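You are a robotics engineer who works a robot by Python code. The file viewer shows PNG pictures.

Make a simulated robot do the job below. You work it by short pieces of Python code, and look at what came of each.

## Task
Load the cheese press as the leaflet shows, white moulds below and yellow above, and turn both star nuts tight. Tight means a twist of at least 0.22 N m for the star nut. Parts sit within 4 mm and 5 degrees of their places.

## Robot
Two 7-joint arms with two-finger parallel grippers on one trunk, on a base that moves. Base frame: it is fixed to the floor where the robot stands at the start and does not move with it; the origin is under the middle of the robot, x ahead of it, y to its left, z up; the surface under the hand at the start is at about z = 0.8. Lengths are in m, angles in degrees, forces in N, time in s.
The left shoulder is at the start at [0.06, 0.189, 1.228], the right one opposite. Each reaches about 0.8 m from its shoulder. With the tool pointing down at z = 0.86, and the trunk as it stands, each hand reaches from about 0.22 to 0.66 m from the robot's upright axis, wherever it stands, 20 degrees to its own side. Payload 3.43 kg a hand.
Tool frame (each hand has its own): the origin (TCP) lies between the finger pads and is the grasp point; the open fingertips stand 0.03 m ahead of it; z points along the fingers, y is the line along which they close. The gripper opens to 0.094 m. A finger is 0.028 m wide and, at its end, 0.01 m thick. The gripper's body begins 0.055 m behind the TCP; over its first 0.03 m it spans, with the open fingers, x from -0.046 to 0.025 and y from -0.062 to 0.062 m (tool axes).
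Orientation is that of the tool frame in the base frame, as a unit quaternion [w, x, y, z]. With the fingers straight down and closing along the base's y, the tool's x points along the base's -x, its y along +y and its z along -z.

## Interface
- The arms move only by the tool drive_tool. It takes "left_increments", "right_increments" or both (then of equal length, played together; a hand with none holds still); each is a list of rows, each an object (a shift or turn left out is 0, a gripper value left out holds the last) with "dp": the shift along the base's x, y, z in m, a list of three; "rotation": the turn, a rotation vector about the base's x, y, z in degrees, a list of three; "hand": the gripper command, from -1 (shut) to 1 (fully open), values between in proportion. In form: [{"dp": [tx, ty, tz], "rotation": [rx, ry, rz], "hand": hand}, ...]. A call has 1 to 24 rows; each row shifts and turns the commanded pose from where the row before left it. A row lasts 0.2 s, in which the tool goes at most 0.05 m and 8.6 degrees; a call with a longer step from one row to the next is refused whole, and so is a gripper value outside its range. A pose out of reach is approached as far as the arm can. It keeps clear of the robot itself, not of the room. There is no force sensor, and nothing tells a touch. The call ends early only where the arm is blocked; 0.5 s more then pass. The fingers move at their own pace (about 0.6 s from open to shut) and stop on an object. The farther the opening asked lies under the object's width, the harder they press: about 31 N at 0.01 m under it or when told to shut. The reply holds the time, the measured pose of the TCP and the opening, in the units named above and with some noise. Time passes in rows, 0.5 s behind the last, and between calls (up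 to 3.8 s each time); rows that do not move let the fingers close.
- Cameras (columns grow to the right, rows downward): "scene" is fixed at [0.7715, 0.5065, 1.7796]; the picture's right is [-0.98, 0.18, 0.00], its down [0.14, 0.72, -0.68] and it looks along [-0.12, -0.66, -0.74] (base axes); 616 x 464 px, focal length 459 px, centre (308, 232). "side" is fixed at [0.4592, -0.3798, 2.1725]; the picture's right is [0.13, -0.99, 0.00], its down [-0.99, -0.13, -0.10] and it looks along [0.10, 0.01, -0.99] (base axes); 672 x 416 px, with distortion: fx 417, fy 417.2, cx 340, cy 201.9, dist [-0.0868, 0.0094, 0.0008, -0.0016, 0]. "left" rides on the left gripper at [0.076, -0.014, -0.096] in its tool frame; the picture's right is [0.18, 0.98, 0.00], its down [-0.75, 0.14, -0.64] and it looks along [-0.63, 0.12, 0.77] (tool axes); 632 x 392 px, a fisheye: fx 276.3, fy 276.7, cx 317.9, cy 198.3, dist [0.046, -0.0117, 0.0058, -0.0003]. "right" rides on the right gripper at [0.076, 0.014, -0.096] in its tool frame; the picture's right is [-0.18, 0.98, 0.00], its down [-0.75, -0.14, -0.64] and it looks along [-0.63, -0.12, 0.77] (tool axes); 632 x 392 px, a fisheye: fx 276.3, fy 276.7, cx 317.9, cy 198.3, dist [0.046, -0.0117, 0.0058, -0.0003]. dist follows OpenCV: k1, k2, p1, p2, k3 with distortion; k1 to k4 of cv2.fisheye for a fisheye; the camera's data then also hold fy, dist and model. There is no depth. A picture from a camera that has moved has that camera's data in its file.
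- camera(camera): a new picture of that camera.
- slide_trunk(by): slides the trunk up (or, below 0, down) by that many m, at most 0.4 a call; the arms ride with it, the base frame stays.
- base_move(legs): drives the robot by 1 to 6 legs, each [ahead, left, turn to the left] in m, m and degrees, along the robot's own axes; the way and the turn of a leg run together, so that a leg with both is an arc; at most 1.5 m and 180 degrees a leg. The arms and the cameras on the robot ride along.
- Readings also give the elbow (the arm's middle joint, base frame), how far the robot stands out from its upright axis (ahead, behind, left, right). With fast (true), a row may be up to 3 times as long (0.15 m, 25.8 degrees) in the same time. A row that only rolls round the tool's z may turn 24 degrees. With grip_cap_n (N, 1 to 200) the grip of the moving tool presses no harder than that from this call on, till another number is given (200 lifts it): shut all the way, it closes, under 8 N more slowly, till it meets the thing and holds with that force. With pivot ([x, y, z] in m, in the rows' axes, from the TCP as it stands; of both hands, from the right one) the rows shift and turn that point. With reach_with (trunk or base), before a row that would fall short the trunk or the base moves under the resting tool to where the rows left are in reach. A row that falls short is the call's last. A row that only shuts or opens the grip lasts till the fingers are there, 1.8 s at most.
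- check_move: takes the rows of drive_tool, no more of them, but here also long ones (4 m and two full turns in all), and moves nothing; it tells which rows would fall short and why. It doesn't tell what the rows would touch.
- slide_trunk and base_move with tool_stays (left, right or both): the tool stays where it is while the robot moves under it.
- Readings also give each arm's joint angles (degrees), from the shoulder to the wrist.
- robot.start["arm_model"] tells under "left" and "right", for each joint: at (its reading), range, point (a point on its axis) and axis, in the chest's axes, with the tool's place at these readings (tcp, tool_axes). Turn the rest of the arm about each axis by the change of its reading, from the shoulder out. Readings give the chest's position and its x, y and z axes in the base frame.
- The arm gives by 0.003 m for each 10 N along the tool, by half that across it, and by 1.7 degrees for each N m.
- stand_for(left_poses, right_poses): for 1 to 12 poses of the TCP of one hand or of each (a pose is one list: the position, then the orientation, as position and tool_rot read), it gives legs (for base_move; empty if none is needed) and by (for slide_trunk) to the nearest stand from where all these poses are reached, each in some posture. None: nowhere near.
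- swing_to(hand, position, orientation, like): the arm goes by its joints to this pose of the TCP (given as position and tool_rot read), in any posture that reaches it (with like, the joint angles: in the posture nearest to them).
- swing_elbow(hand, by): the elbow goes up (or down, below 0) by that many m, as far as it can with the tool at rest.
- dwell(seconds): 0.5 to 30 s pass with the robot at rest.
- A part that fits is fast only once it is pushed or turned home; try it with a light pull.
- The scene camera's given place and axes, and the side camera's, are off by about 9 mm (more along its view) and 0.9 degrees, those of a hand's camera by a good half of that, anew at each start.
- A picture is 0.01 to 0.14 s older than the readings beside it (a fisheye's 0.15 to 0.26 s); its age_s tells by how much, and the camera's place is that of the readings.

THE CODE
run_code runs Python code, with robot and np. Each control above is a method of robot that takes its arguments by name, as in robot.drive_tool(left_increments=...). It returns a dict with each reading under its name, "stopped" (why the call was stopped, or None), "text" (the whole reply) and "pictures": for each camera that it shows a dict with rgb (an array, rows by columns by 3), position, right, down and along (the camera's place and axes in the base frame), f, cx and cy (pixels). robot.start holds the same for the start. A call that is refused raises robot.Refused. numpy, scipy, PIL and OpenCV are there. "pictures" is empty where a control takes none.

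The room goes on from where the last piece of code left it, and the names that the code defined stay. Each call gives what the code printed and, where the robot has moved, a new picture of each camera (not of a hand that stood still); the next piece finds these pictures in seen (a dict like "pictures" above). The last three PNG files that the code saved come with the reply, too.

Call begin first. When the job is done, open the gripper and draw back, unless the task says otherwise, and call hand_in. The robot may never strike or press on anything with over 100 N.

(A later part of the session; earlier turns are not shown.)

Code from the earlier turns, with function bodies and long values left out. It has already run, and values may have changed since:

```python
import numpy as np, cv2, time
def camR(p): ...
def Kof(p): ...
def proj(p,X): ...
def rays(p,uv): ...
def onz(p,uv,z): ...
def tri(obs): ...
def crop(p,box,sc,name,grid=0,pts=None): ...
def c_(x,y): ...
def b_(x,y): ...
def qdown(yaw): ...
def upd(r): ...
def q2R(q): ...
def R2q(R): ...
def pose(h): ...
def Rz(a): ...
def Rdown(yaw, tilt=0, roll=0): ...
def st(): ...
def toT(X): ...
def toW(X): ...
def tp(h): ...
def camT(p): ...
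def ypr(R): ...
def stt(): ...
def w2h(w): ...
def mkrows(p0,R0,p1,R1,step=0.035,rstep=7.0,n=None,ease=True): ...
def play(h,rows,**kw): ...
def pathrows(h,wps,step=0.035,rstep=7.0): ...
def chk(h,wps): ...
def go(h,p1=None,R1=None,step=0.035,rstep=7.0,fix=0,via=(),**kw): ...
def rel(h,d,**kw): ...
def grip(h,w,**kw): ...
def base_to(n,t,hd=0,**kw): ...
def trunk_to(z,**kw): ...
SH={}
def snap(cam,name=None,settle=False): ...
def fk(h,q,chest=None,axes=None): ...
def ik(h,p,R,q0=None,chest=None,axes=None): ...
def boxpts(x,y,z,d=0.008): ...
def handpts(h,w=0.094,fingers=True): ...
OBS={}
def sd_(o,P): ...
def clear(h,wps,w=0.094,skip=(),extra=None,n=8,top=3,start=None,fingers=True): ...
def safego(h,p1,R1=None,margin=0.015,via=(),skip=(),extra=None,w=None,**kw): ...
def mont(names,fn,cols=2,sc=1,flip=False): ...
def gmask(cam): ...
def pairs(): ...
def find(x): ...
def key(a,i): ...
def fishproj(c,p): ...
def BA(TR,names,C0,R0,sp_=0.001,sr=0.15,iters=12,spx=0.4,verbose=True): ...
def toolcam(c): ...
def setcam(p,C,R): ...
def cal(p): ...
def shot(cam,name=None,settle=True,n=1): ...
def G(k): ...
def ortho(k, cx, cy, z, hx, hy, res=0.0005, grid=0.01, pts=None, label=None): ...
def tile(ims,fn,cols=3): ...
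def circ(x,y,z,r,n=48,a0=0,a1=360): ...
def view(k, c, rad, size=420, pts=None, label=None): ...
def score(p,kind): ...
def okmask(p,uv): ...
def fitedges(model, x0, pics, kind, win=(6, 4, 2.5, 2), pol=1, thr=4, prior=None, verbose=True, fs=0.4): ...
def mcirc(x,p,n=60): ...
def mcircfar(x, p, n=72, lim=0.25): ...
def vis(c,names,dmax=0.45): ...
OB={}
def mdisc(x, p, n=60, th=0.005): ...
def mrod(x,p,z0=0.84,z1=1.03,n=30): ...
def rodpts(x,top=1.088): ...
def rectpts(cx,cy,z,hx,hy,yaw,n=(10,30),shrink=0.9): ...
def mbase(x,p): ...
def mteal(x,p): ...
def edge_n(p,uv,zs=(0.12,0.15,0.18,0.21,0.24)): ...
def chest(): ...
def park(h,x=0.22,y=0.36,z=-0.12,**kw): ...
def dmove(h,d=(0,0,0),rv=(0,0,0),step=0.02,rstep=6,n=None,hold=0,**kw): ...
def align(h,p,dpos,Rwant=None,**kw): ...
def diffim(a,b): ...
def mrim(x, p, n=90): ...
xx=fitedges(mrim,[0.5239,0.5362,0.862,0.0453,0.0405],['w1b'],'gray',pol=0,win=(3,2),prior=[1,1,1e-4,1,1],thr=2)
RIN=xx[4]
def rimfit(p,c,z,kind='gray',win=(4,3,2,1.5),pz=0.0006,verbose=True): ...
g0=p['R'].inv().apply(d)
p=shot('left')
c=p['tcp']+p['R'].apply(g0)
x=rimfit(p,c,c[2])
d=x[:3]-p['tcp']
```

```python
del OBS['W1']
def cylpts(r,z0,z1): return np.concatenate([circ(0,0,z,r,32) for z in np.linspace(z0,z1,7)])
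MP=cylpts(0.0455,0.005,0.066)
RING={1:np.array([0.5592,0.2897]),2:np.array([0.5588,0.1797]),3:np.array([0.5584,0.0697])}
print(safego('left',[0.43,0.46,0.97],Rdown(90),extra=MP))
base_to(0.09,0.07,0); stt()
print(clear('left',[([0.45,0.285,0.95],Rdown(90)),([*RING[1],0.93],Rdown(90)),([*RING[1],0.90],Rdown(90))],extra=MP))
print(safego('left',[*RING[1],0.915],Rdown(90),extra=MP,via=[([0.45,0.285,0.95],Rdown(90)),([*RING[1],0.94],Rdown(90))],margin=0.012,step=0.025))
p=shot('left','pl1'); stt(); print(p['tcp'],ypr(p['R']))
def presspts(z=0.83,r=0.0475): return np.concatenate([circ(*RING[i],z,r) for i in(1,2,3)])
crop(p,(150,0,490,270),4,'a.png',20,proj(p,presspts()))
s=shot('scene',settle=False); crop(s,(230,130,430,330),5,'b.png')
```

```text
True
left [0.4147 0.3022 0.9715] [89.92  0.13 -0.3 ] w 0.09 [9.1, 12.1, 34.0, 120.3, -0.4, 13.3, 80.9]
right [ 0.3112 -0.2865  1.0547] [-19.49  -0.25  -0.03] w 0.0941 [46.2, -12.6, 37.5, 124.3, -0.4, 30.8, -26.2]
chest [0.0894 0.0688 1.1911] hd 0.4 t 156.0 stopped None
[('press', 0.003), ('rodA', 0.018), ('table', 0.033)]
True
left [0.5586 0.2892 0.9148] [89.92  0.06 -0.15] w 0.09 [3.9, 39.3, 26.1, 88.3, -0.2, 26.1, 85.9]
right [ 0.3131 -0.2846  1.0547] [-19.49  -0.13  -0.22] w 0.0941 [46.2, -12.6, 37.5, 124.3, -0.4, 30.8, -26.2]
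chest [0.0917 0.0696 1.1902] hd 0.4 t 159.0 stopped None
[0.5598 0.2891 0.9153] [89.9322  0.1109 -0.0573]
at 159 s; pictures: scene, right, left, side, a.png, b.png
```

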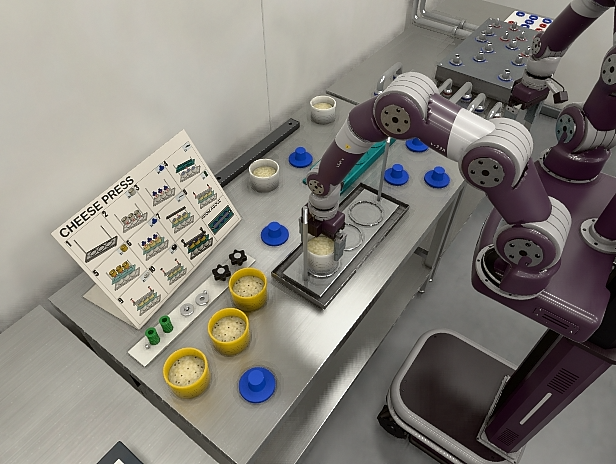

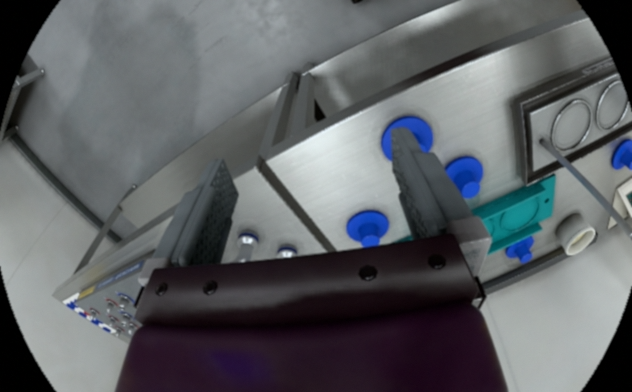

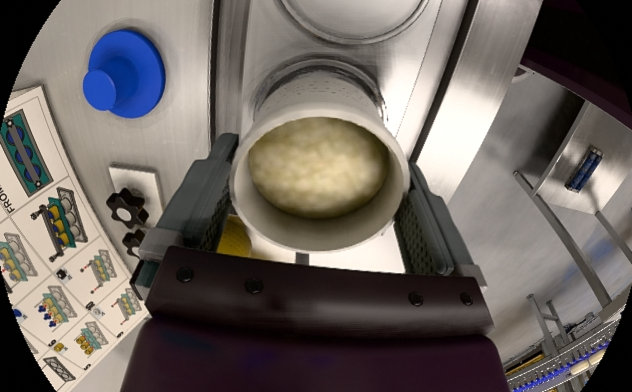

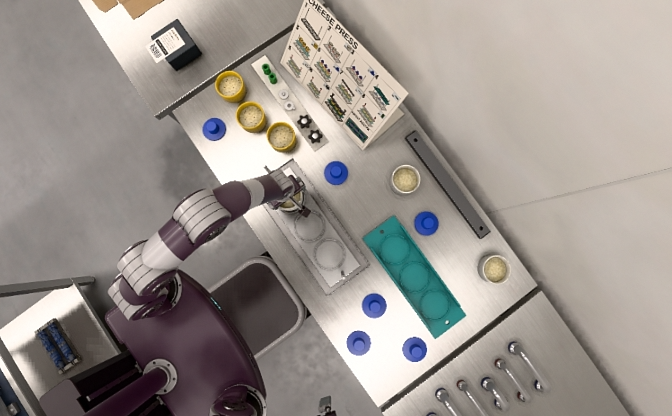

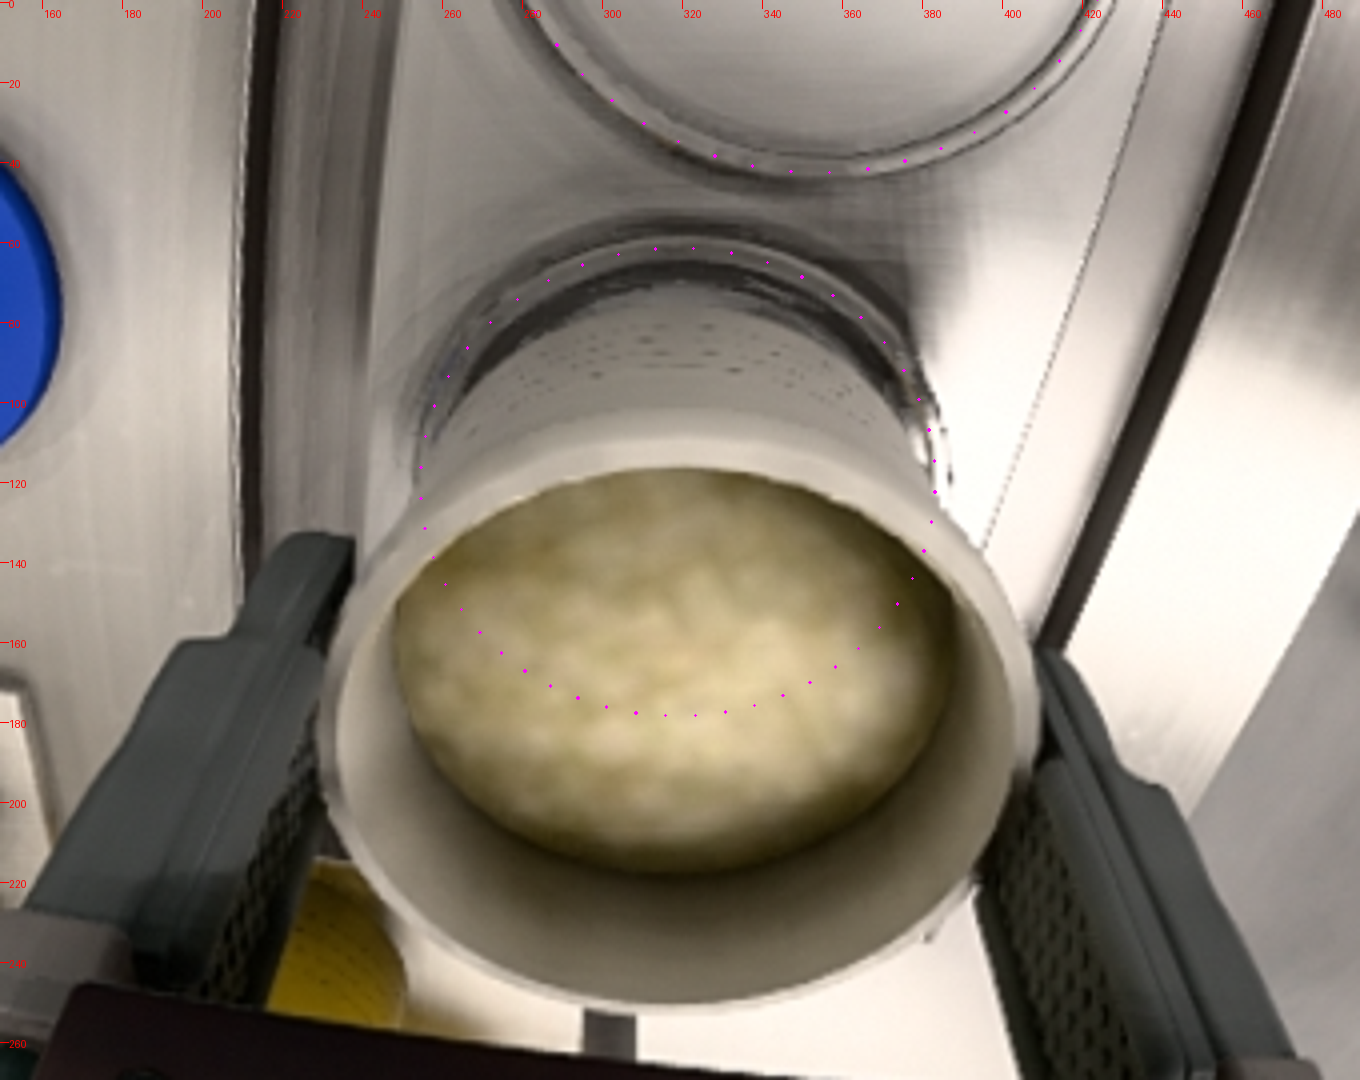

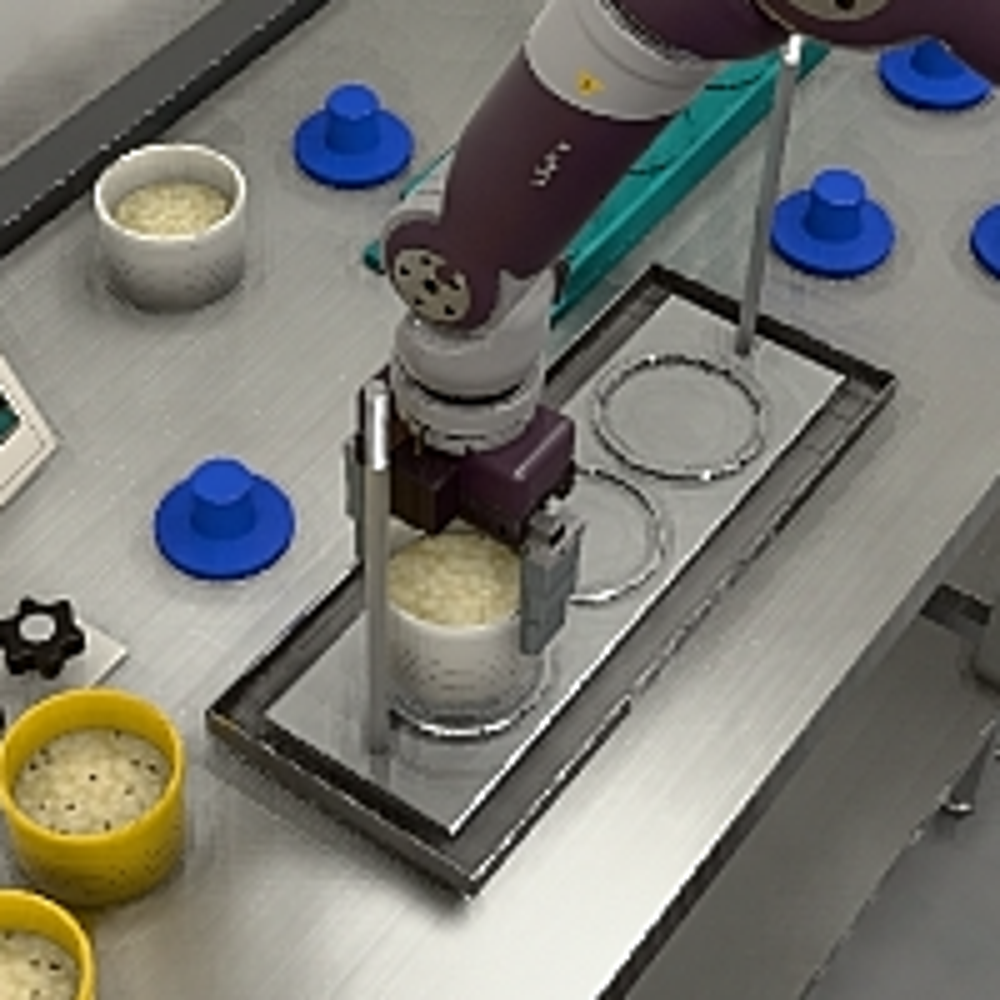

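```python
c=p['tcp']+p['R'].apply(g0); d=np.r_[RING[1],0.889]-c; print(d)
dmove('left',[d[0],d[1],d[2]+0.006],step=0.008)
p=shot('left'); c=p['tcp']+p['R'].apply(g0); d=np.r_[RING[1],0.889]-c; print(d)
dmove('left',[d[0]*.5,d[1]*.5,d[2]-0.0007],step=0.003)
p=shot('left'); print(p['tcp'],ypr(p['R'])); pa=p
print(grip('left',0.094))
p=shot('left'); pb=p
dmove('left',[0,0,0.045],step=0.012)
p=shot('left','pl1b'); x=rimfit(p,RING[1],0.889,pz=0.002); print(x[:2]-RING[1])
tile([crop(q,(190,40,450,270),2.5,None) for q in(pa,pb)]+[crop(p,(190,0,450,230),2.5,None,pts=proj(p,circ(*x[:4])))],'a.png',2)
```

```text
[-0.0006  0.0003 -0.0216]
[-0.001  -0.0015 -0.0054]
[0.559  0.2895 0.8961] [89.8742 -0.0546  0.0945]
0.0939
  fit [0.5597 0.2904 0.8903 0.0454 0.0414] n [75] med 0.19
[0.0005 0.0007]
at 165 s; pictures: scene, left, side, a.png
```

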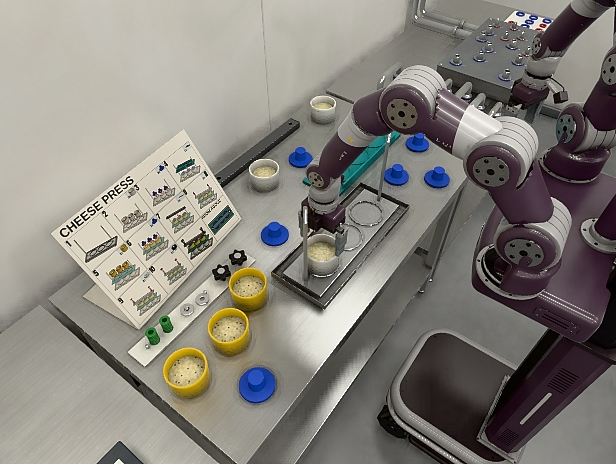

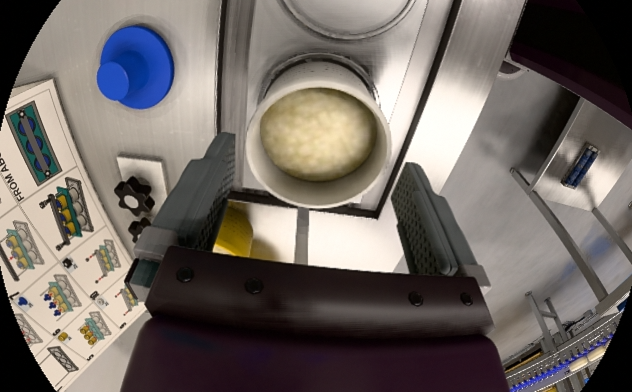

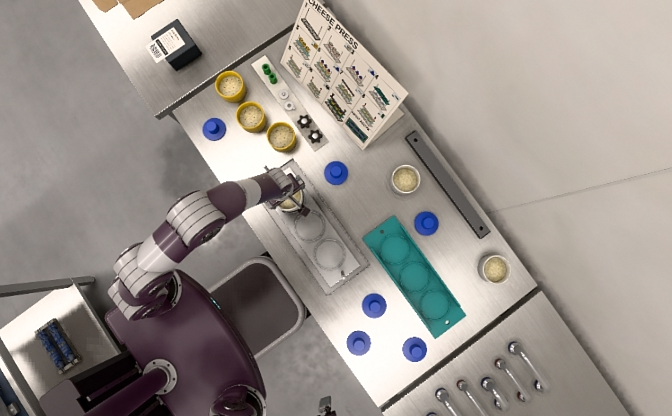

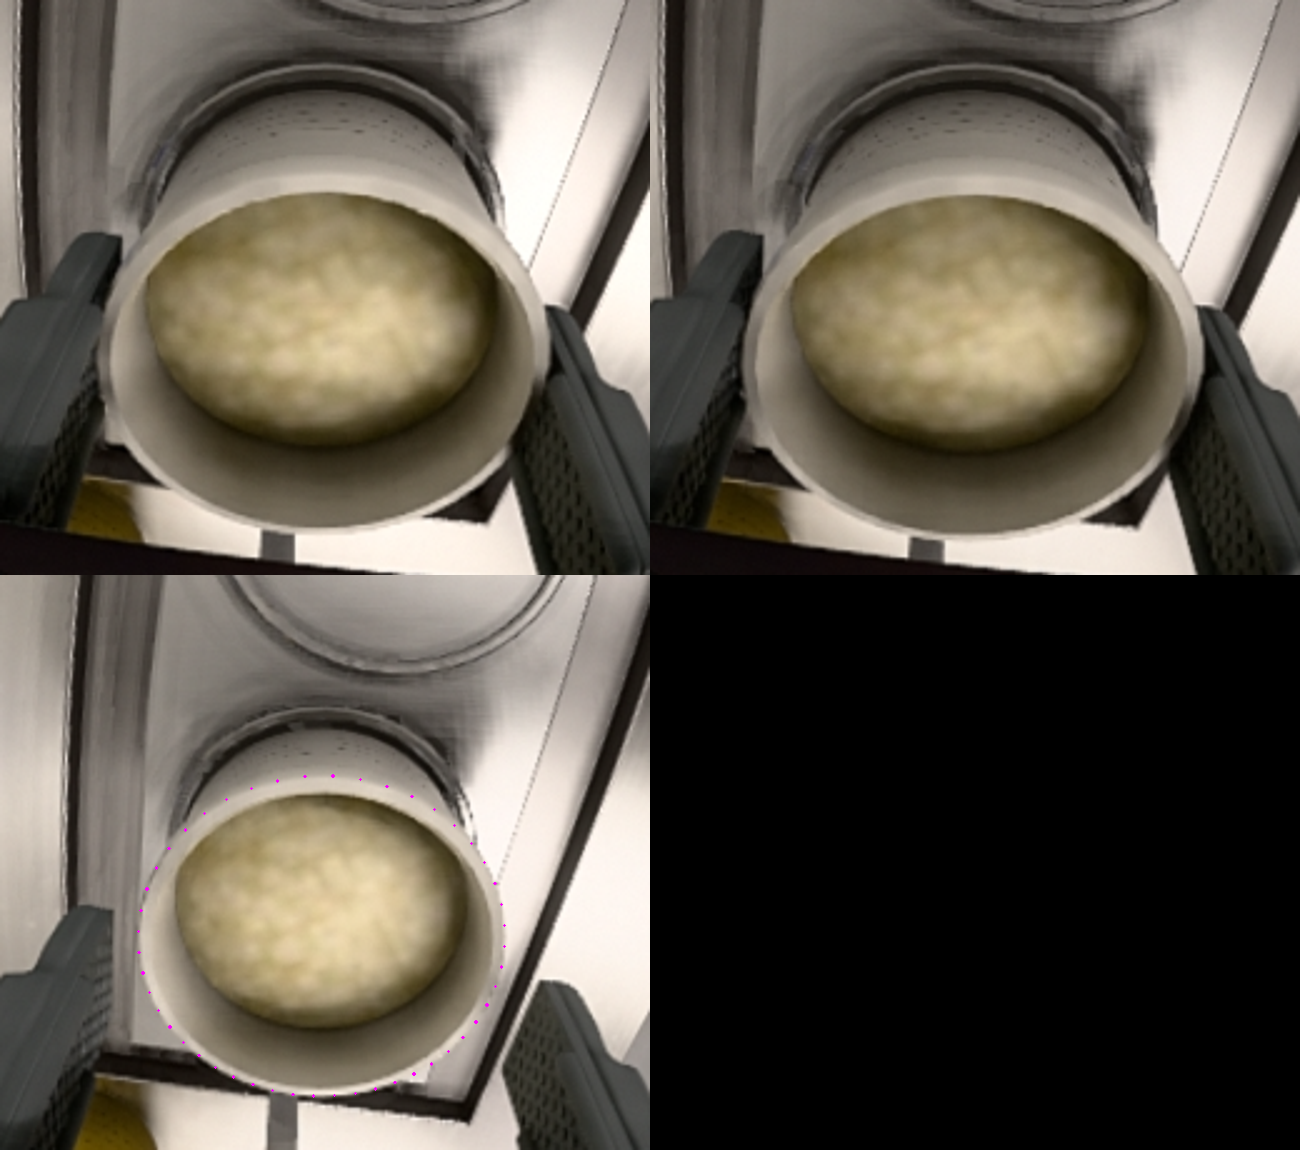

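```python
OBS['M1']=('cyl',0.5595,0.290,0.0455,0.8,0.890)
print(safego('left',[0.42,0.28,1.0],Rdown(90),via=[([0.555,0.28,0.96],None)],margin=0.01))
print(safego('left',[0.38,0.36,1.07],Rdown(20)))
print(park('left')); trunk_to(1.36); stt()
base_to(0.08,0.21,-90); stt()
base_to(0.16,0.21,-90); stt()
```

```text
True
True
True
left [0.307  0.4323 1.2392] [19.93 -0.14  0.08] w 0.0939 [47.2, -4.4, 20.4, 132.9, -0.2, 31.1, -27.3]
right [ 0.3124 -0.2855  1.2239] [-19.49  -0.13  -0.22] w 0.0941 [46.2, -13.1, 37.6, 124.0, -0.4, 31.5, -26.2]
chest [0.0901 0.0698 1.3565] hd 0.4 t 173.5 stopped None
left [ 0.4388 -0.0087  1.2389] [-70.58  -0.04   0.16] w 0.0939 [47.1, -4.5, 20.3, 132.9, -0.3, 31.4, -27.2]
right [-0.2779 -0.0094  1.2227] [-109.93   -0.05   -0.22] w 0.0941 [46.1, -13.1, 37.6, 124.0, -0.3, 31.5, -26.2]
chest [0.08   0.2119 1.356 ] hd -90.0 t 178.6 stopped None
left [ 0.5217 -0.0117  1.2397] [-70.58  -0.1    0.06] w 0.0939 [47.2, -4.5, 20.3, 132.9, -0.2, 31.4, -27.3]
right [-0.1958 -0.0105  1.2243] [-109.93    0.04   -0.36] w 0.0941 [46.1, -13.1, 37.6, 124.1, -0.4, 31.5, -26.0]
chest [0.1618 0.2096 1.3569] hd -90.5 t 180.3 stopped None
at 180 s; pictures: scene, right, left, side
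```

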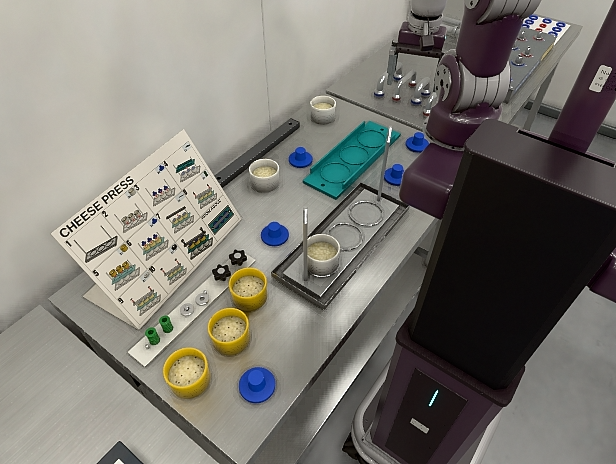

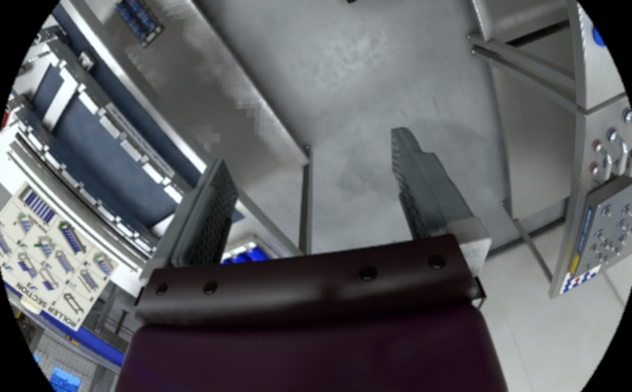

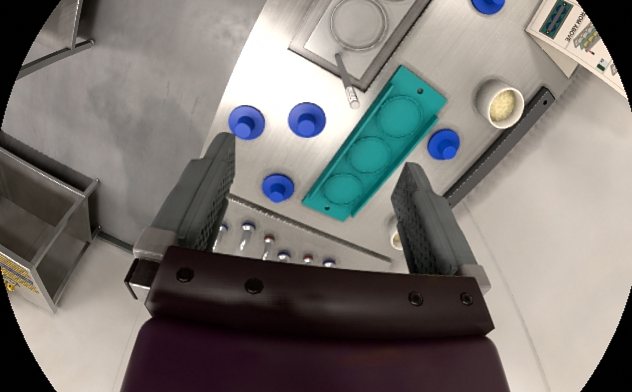

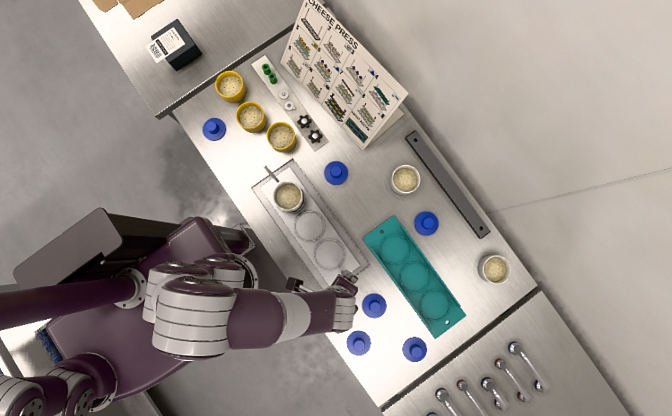

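```python
print(safego('left',[0.33,-0.06,1.2],Rdown(-90,-20)))
p=shot('left','gap'); stt()
def ortho2(p,z,fn): ortho(p,0.3,0.1,z,0.35,0.4,res=0.001,grid=0.05).save(fn)
ortho2(p,0.18,'a.png')
ortho(shot('scene',settle=False),0.3,0.2,0.18,0.35,0.4,res=0.001,grid=0.05).save('b.png')
```

```text
True
left [ 0.326  -0.0605  1.2002] [-89.84 -20.12   0.16] w 0.0939 [-4.3, 9.5, 22.8, 124.5, 2.1, 43.1, 2.9]
right [-0.1978 -0.01    1.2225] [-110.04   -0.05   -0.22] w 0.0941 [46.1, -13.1, 37.6, 124.0, -0.4, 31.5, -26.1]
chest [0.1588 0.2071 1.3563] hd -90.5 t 182.9 stopped None
at 183 s; pictures: scene, left, side, a.png, b.png
```

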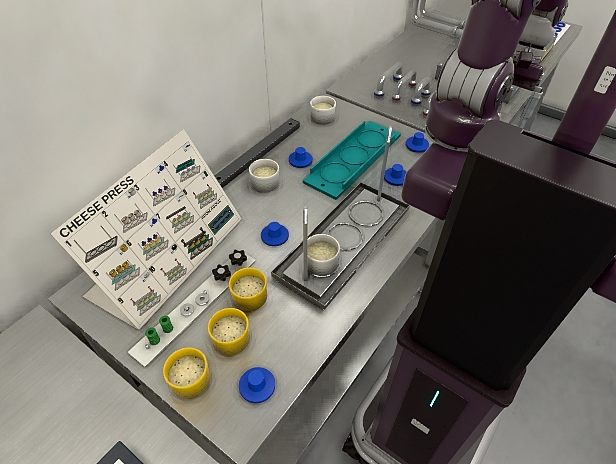

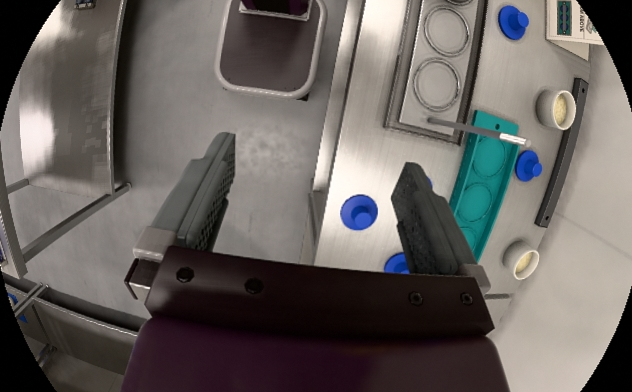

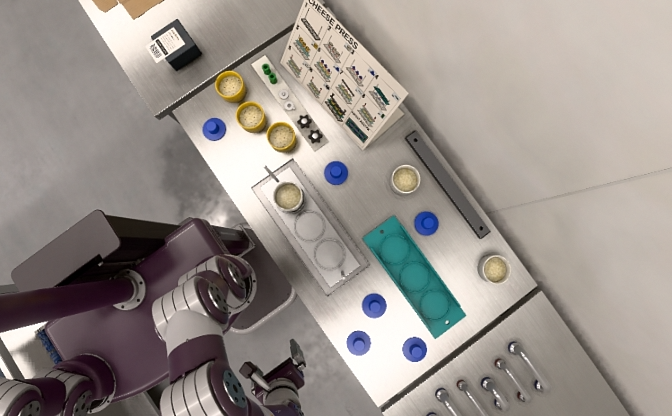

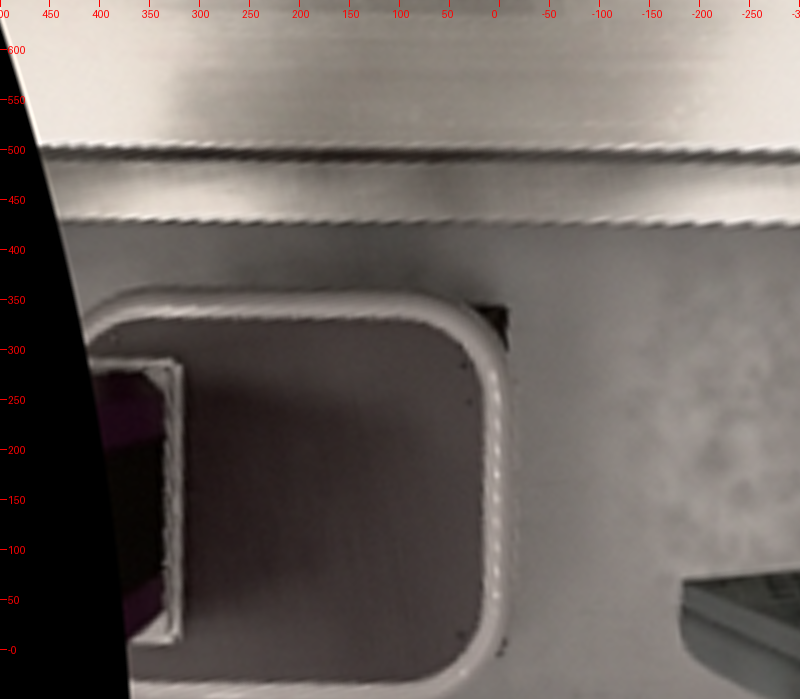

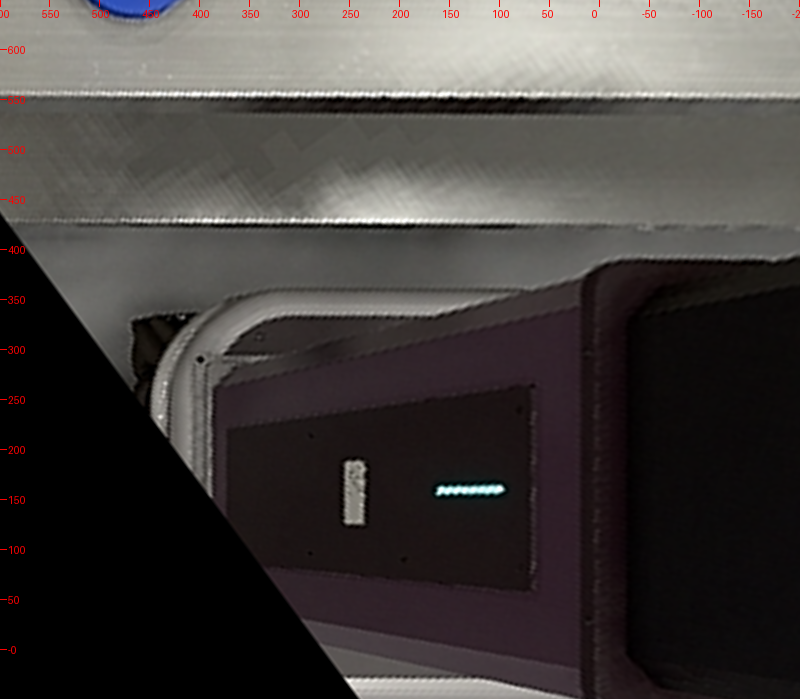

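```python
print(safego('left',[0.60,0.12,1.2],Rdown(0,0),via=[([0.48,-0.02,1.2],Rdown(-50,0))]))
base_to(0.195,0.22,-90); stt()
print(safego('left',[0.78,0.13,1.15],Rdown(0,5)))
trunk_to(1.24,tool_stays='left'); stt()
for z in(0.95,0.867):
    q,e=ik('left',np.array([0.896,0.12,z]),Rdown(0,5)); print(q,e,fk('left',q)[2][[1,2,3,5]])
print(safego('left',[0.896,0.12,0.935],Rdown(0,5),via=[([0.87,0.125,1.0],Rdown(0,5))]))
p=shot('left'); stt(); x=rimfit(p,OB['W2'],0.862); print(x[:3]-p['tcp'])
crop(p,(170,20,470,260),4,'a.png',20,proj(p,circ(*x[:4])))
```

```text
True
left [0.6398 0.1355 1.1992] [-0.13 -0.1  -0.05] w 0.0939 [84.5, 2.6, 25.7, 127.7, 0.1, 23.9, 5.6]
right [-0.1596  0.0032  1.2244] [-109.93    0.04   -0.36] w 0.0941 [46.1, -13.2, 37.6, 124.1, -0.4, 31.5, -26.1]
chest [0.1981 0.2227 1.3564] hd -90.4 t 188.3 stopped None
True
left [0.7766 0.1304 1.1494] [ 0.18  5.13 -0.03] w 0.0939 [85.5, 14.6, 17.4, 100.5, -0.7, 42.4, 5.3]
right [-0.1632  0.0034  1.1079] [-110.04   -0.05   -0.22] w 0.0941 [46.2, -13.9, 39.1, 123.3, -0.4, 31.6, -26.2]
chest [0.1949 0.2223 1.2411] hd -90.4 t 192.4 stopped None
[85.3519 57.7202 14.5624 68.0933 -0.8593 34.5565  5.5811] 0.00022897346292143138 [[0.3849 0.1624 1.2412]
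 [0.5188 0.1511 1.3257]
 [0.68   0.1372 1.3408]
 [0.8782 0.12   1.1542]]
[85.3618 71.0418 13.4702 60.4004 -0.9721 30.0204  5.7052] 0.0003039638778278215 [[0.3849 0.1624 1.2412]
 [0.5346 0.1497 1.2925]
 [0.6953 0.1359 1.2729]
 [0.8782 0.12   1.0712]]
True
left [0.8967 0.1198 0.9344] [ 0.18  5.13 -0.03] w 0.0939 [85.5, 59.1, 16.9, 65.0, -0.9, 33.8, 5.5]
right [-0.1623  0.0034  1.1074] [-110.04   -0.05   -0.22] w 0.0941 [46.1, -13.8, 39.1, 123.1, -0.4, 31.5, -26.1]
chest [0.1962 0.2212 1.242 ] hd -90.4 t 195.7 stopped None
  fit [0.8948 0.1195 0.8634 0.0454 0.0414] n [78] med 0.1
[-0.0021 -0.0002 -0.0717]
at 196 s; pictures: scene, right, left, side, a.png
```

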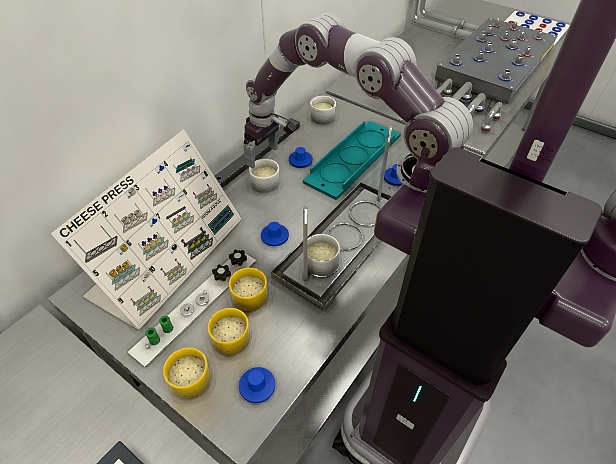

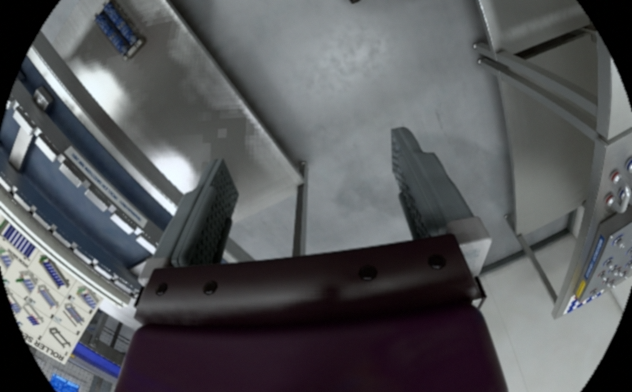

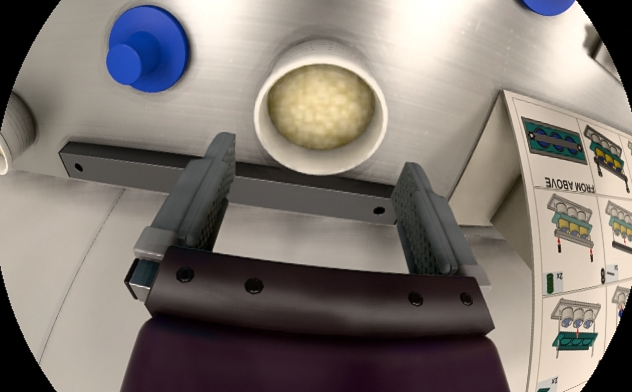

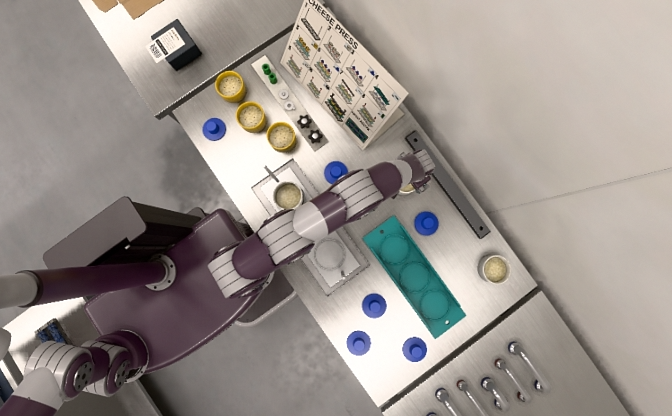

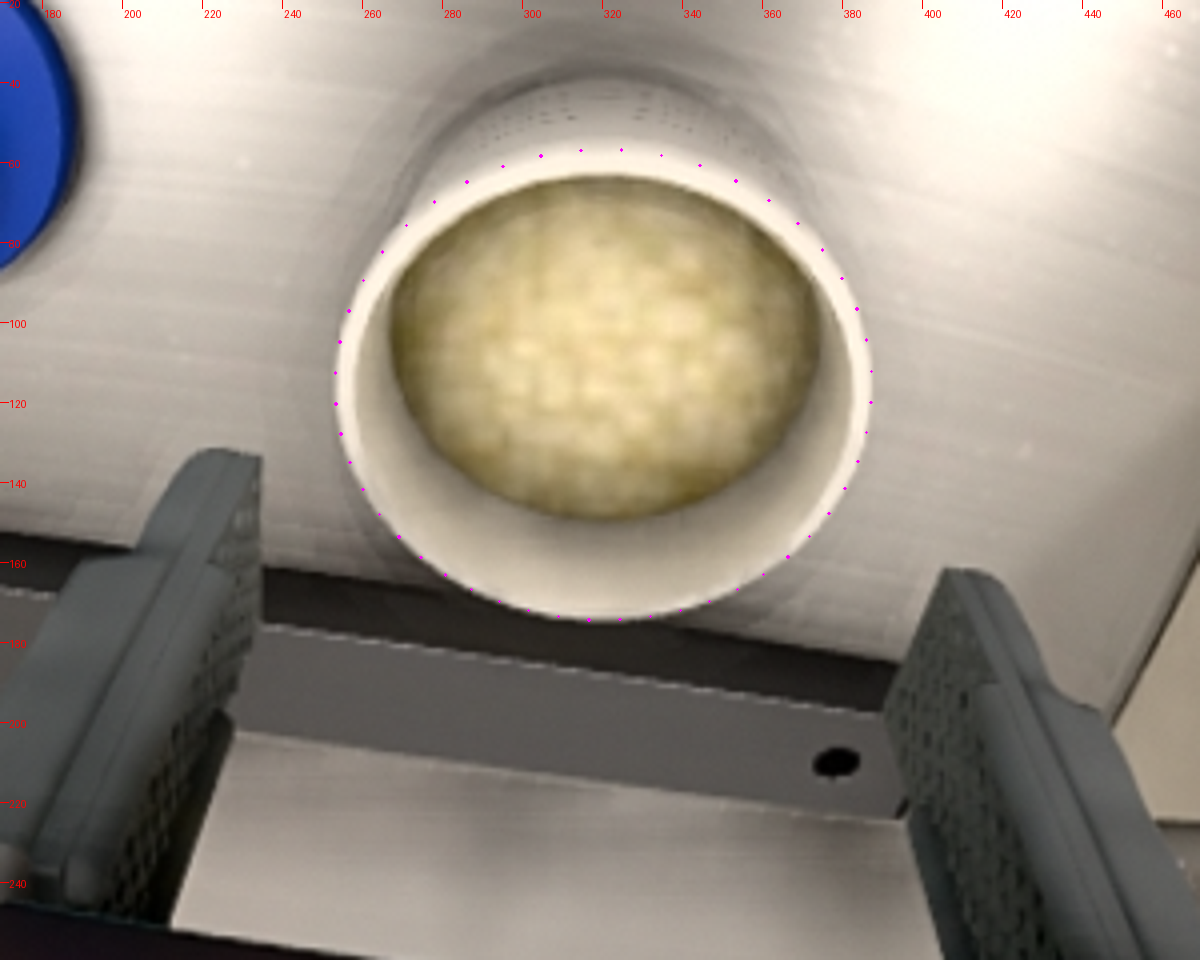

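```python
SH['w2a']=p
HELD={}
def pick_mould(h,c,R,kind='gray',zr=0.8625):
    p=shot(h); x=rimfit(p,c,zr,kind,win=(6,4,3,2,1.5)); d=x[:3]-p['tcp']
    if np.hypot(*(x[:2]-c[:2]))>0.005: print('moved?',x); crop(p,(0,0,632,392),2,'a.png',40); return False
    align(h,p,[d[0],d[1],d[2]+0.037],R,step=0.015)
    for i in range(3):
        p=shot(h); x=rimfit(p,x,zr,kind); d=x[:3]-p['tcp']; e=p['R'].inv().apply([d[0],d[1],0]); print(' off',e,ypr(p['R']))
        if np.hypot(*d[:2])>0.005: crop(p,(0,0,632,392),2,'a.png',40); return False
        dmove(h,[d[0],d[1],0],n=1)
        if np.hypot(*d[:2])<0.0012: break
    dmove(h,[0,0,d[2]+0.005],step=0.008)
    p=shot(h); x=rimfit(p,x,zr,kind,win=(3,2,1.5)); d=x[:3]-p['tcp']; print(' at',p['R'].inv().apply(d))
    if np.hypot(*d[:2])>0.003: crop(p,(0,0,632,392),2,'a.png',40); return False
    w=grip(h,0,grip_cap_n=20); print(' width',w)
    p=shot(h); x=rimfit(p,x,zr,kind,win=(3,2,1.5)); g=p['R'].inv().apply(x[:3]-p['tcp']); print(' held',g)
    HELD[h]=dict(g=g,R=p['R'],pic=p)
    if not 0.086<w<0.093: return False
    dmove(h,[0,0,0.02],step=0.008); dmove(h,[0,0,0.07])
    q=shot(h); tile([crop(a,(190,40,450,280),2.5,None) for a in(p,q)],'a.png',2)
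    return True
print(pick_mould('left',np.array([0.895,0.1195]),Rdown(0,0))); stt()
```

```text
fit [0.8948 0.1195 0.8633 0.0454 0.0414] n [78] med 0.1
  fit [0.8947 0.1194 0.8631 0.0454 0.0414] n [67] med 0.19
 off [ 0.0005  0.0008 -0.    ] [-0.0244  0.2164  0.1245]
  fit [0.8947 0.1183 0.8624 0.0454 0.0414] n [52] med 0.15
 at [0.0004 0.     0.0046]
 width 0.09
  fit [0.8947 0.1183 0.8621 0.0454 0.0414] n [52] med 0.15
 held [0.0001 0.     0.0048]
True
left [0.8926 0.1198 0.957 ] [-0.03 -0.11 -0.05] w 0.09 [85.7, 59.2, 14.3, 62.8, 0.0, 43.7, 4.6]
right [-0.1621  0.0034  1.1074] [-110.04   -0.05   -0.22] w 0.0941 [46.2, -13.7, 39.1, 123.1, -0.3, 31.5, -26.2]
chest [0.1967 0.2212 1.242 ] hd -90.4 t 205.7 stopped None
at 206 s; pictures: scene, left, side, a.png
```

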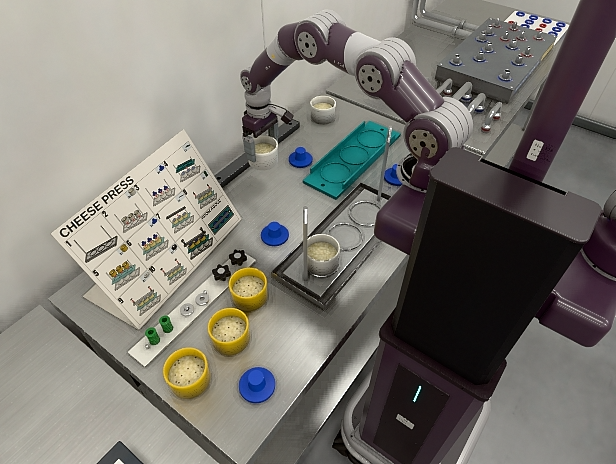

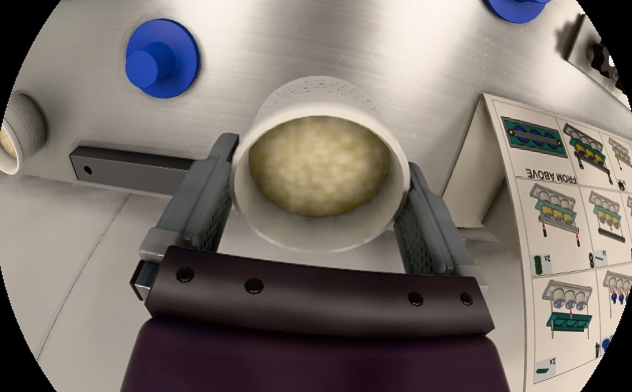

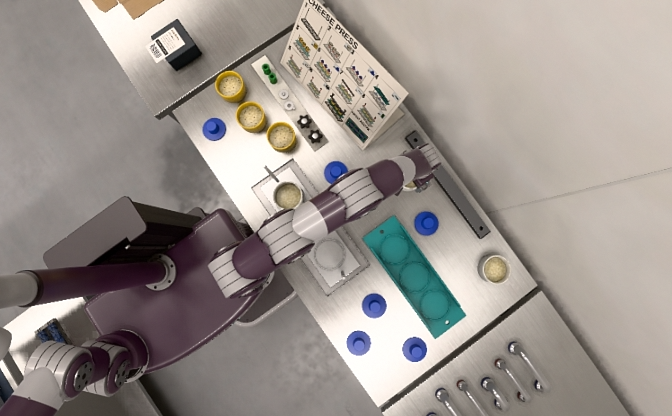

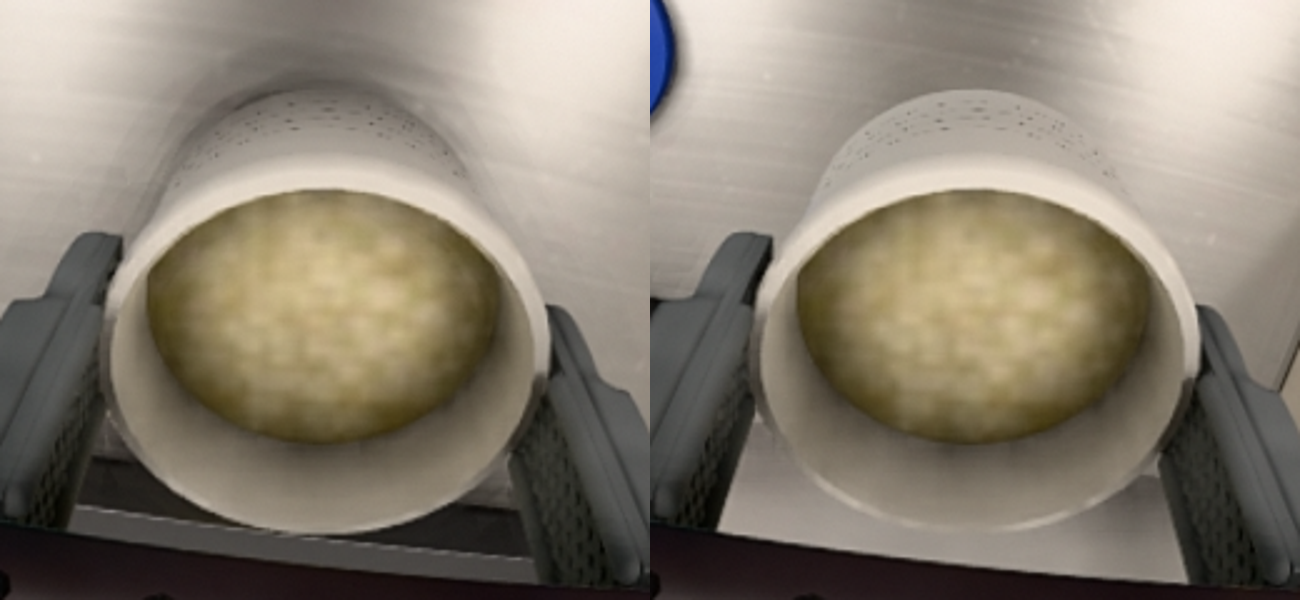

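```python
del OBS['W2']
def place_mould(h,xy,zrim,R,kind='gray',name=None):
    g=HELD[h]['g']
    for dz in(0.018,0.006):
        p=shot(h); c=p['tcp']+p['R'].apply(g); d=np.r_[xy,zrim]-c; print(' d',d,ypr(p['R']))
        if np.hypot(*d[:2])>0.006: return False
        k=1 if dz>0.01 else 0.6
        align(h,p,[d[0]*k,d[1]*k,d[2]+dz],R if dz>0.01 else None,step=0.012)
    p=shot(h); c=p['tcp']+p['R'].apply(g); d2=np.r_[xy,zrim]-c; print(' d',d2)
    dmove(h,[d2[0]*.4,d2[1]*.4,(d2[2]-0.006)/2-0.0006],step=0.003)
    pa=shot(h); print(' rim z',(pa['tcp']+pa['R'].apply(g))[2])
    grip(h,0.094); pb=shot(h)
    dmove(h,[0,0,0.045],step=0.012)
    p=shot(h); x=rimfit(p,xy,zrim,kind,pz=0.002); print(' placed off',x[:2]-xy,x[2])
    tile([crop(q,(190,40,450,270),2.5,None) for q in(pa,pb)]+[crop(p,(190,0,450,230),2.5,None,pts=proj(p,circ(*x[:4])))],'a.png',2)
    if name: OB[name]=x; OBS[name]=('cyl',x[0],x[1],0.0455,0.8,zrim); SH[name]=p
    return True
print(park('right',x=0.24,y=0.27,z=-0.10))
ok=safego('left',[0.74,0.17,0.99],Rdown(-90),extra=MP); print(ok)
if ok:
    base_to(0.02,0.22,-90); stt()
    ok=safego('left',[*RING[2],0.93],Rdown(-90),extra=MP,margin=0.012); print(ok); stt()
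if ok: print(place_mould('left',RING[2],0.8902,Rdown(-90),name='M2'))
```

```text
True
True
left [0.5653 0.169  0.9903] [-90.08   0.15   0.06] w 0.09 [91.8, 27.8, 31.0, 100.3, 0.3, 20.9, -91.9]
right [-0.2498 -0.0205  1.1415] [-109.93   -0.14   -0.09] w 0.0941 [23.9, -18.9, 28.9, 133.5, 0.0, 36.5, -4.1]
chest [0.0207 0.2203 1.2427] hd -90.5 t 213.2 stopped None
True
left [0.5575 0.1821 0.9297] [-90.04   0.15   0.06] w 0.09 [93.7, 36.1, 34.6, 96.1, 0.5, 13.1, -94.1]
right [-0.2502 -0.0206  1.1414] [-109.93   -0.14   -0.09] w 0.0941 [24.0, -18.8, 28.9, 133.5, 0.0, 36.5, -4.3]
chest [0.0206 0.2203 1.2427] hd -90.5 t 214.3 stopped None
 d [-0.0009  0.0004 -0.0343] [-90.0247   0.0797   0.0484]
 d [ 0.0005 -0.0002 -0.0173] [-90.0206   0.0713  -0.0043]
 d [-0.0005  0.0007 -0.0059]
 rim z 0.8915116424327371
  fit [0.5607 0.1778 0.8857 0.0454 0.0414] n [73] med 0.44
 placed off [ 0.0019 -0.0019] 0.8856807172033506
True
at 223 s; pictures: scene, right, left, side, a.png
```

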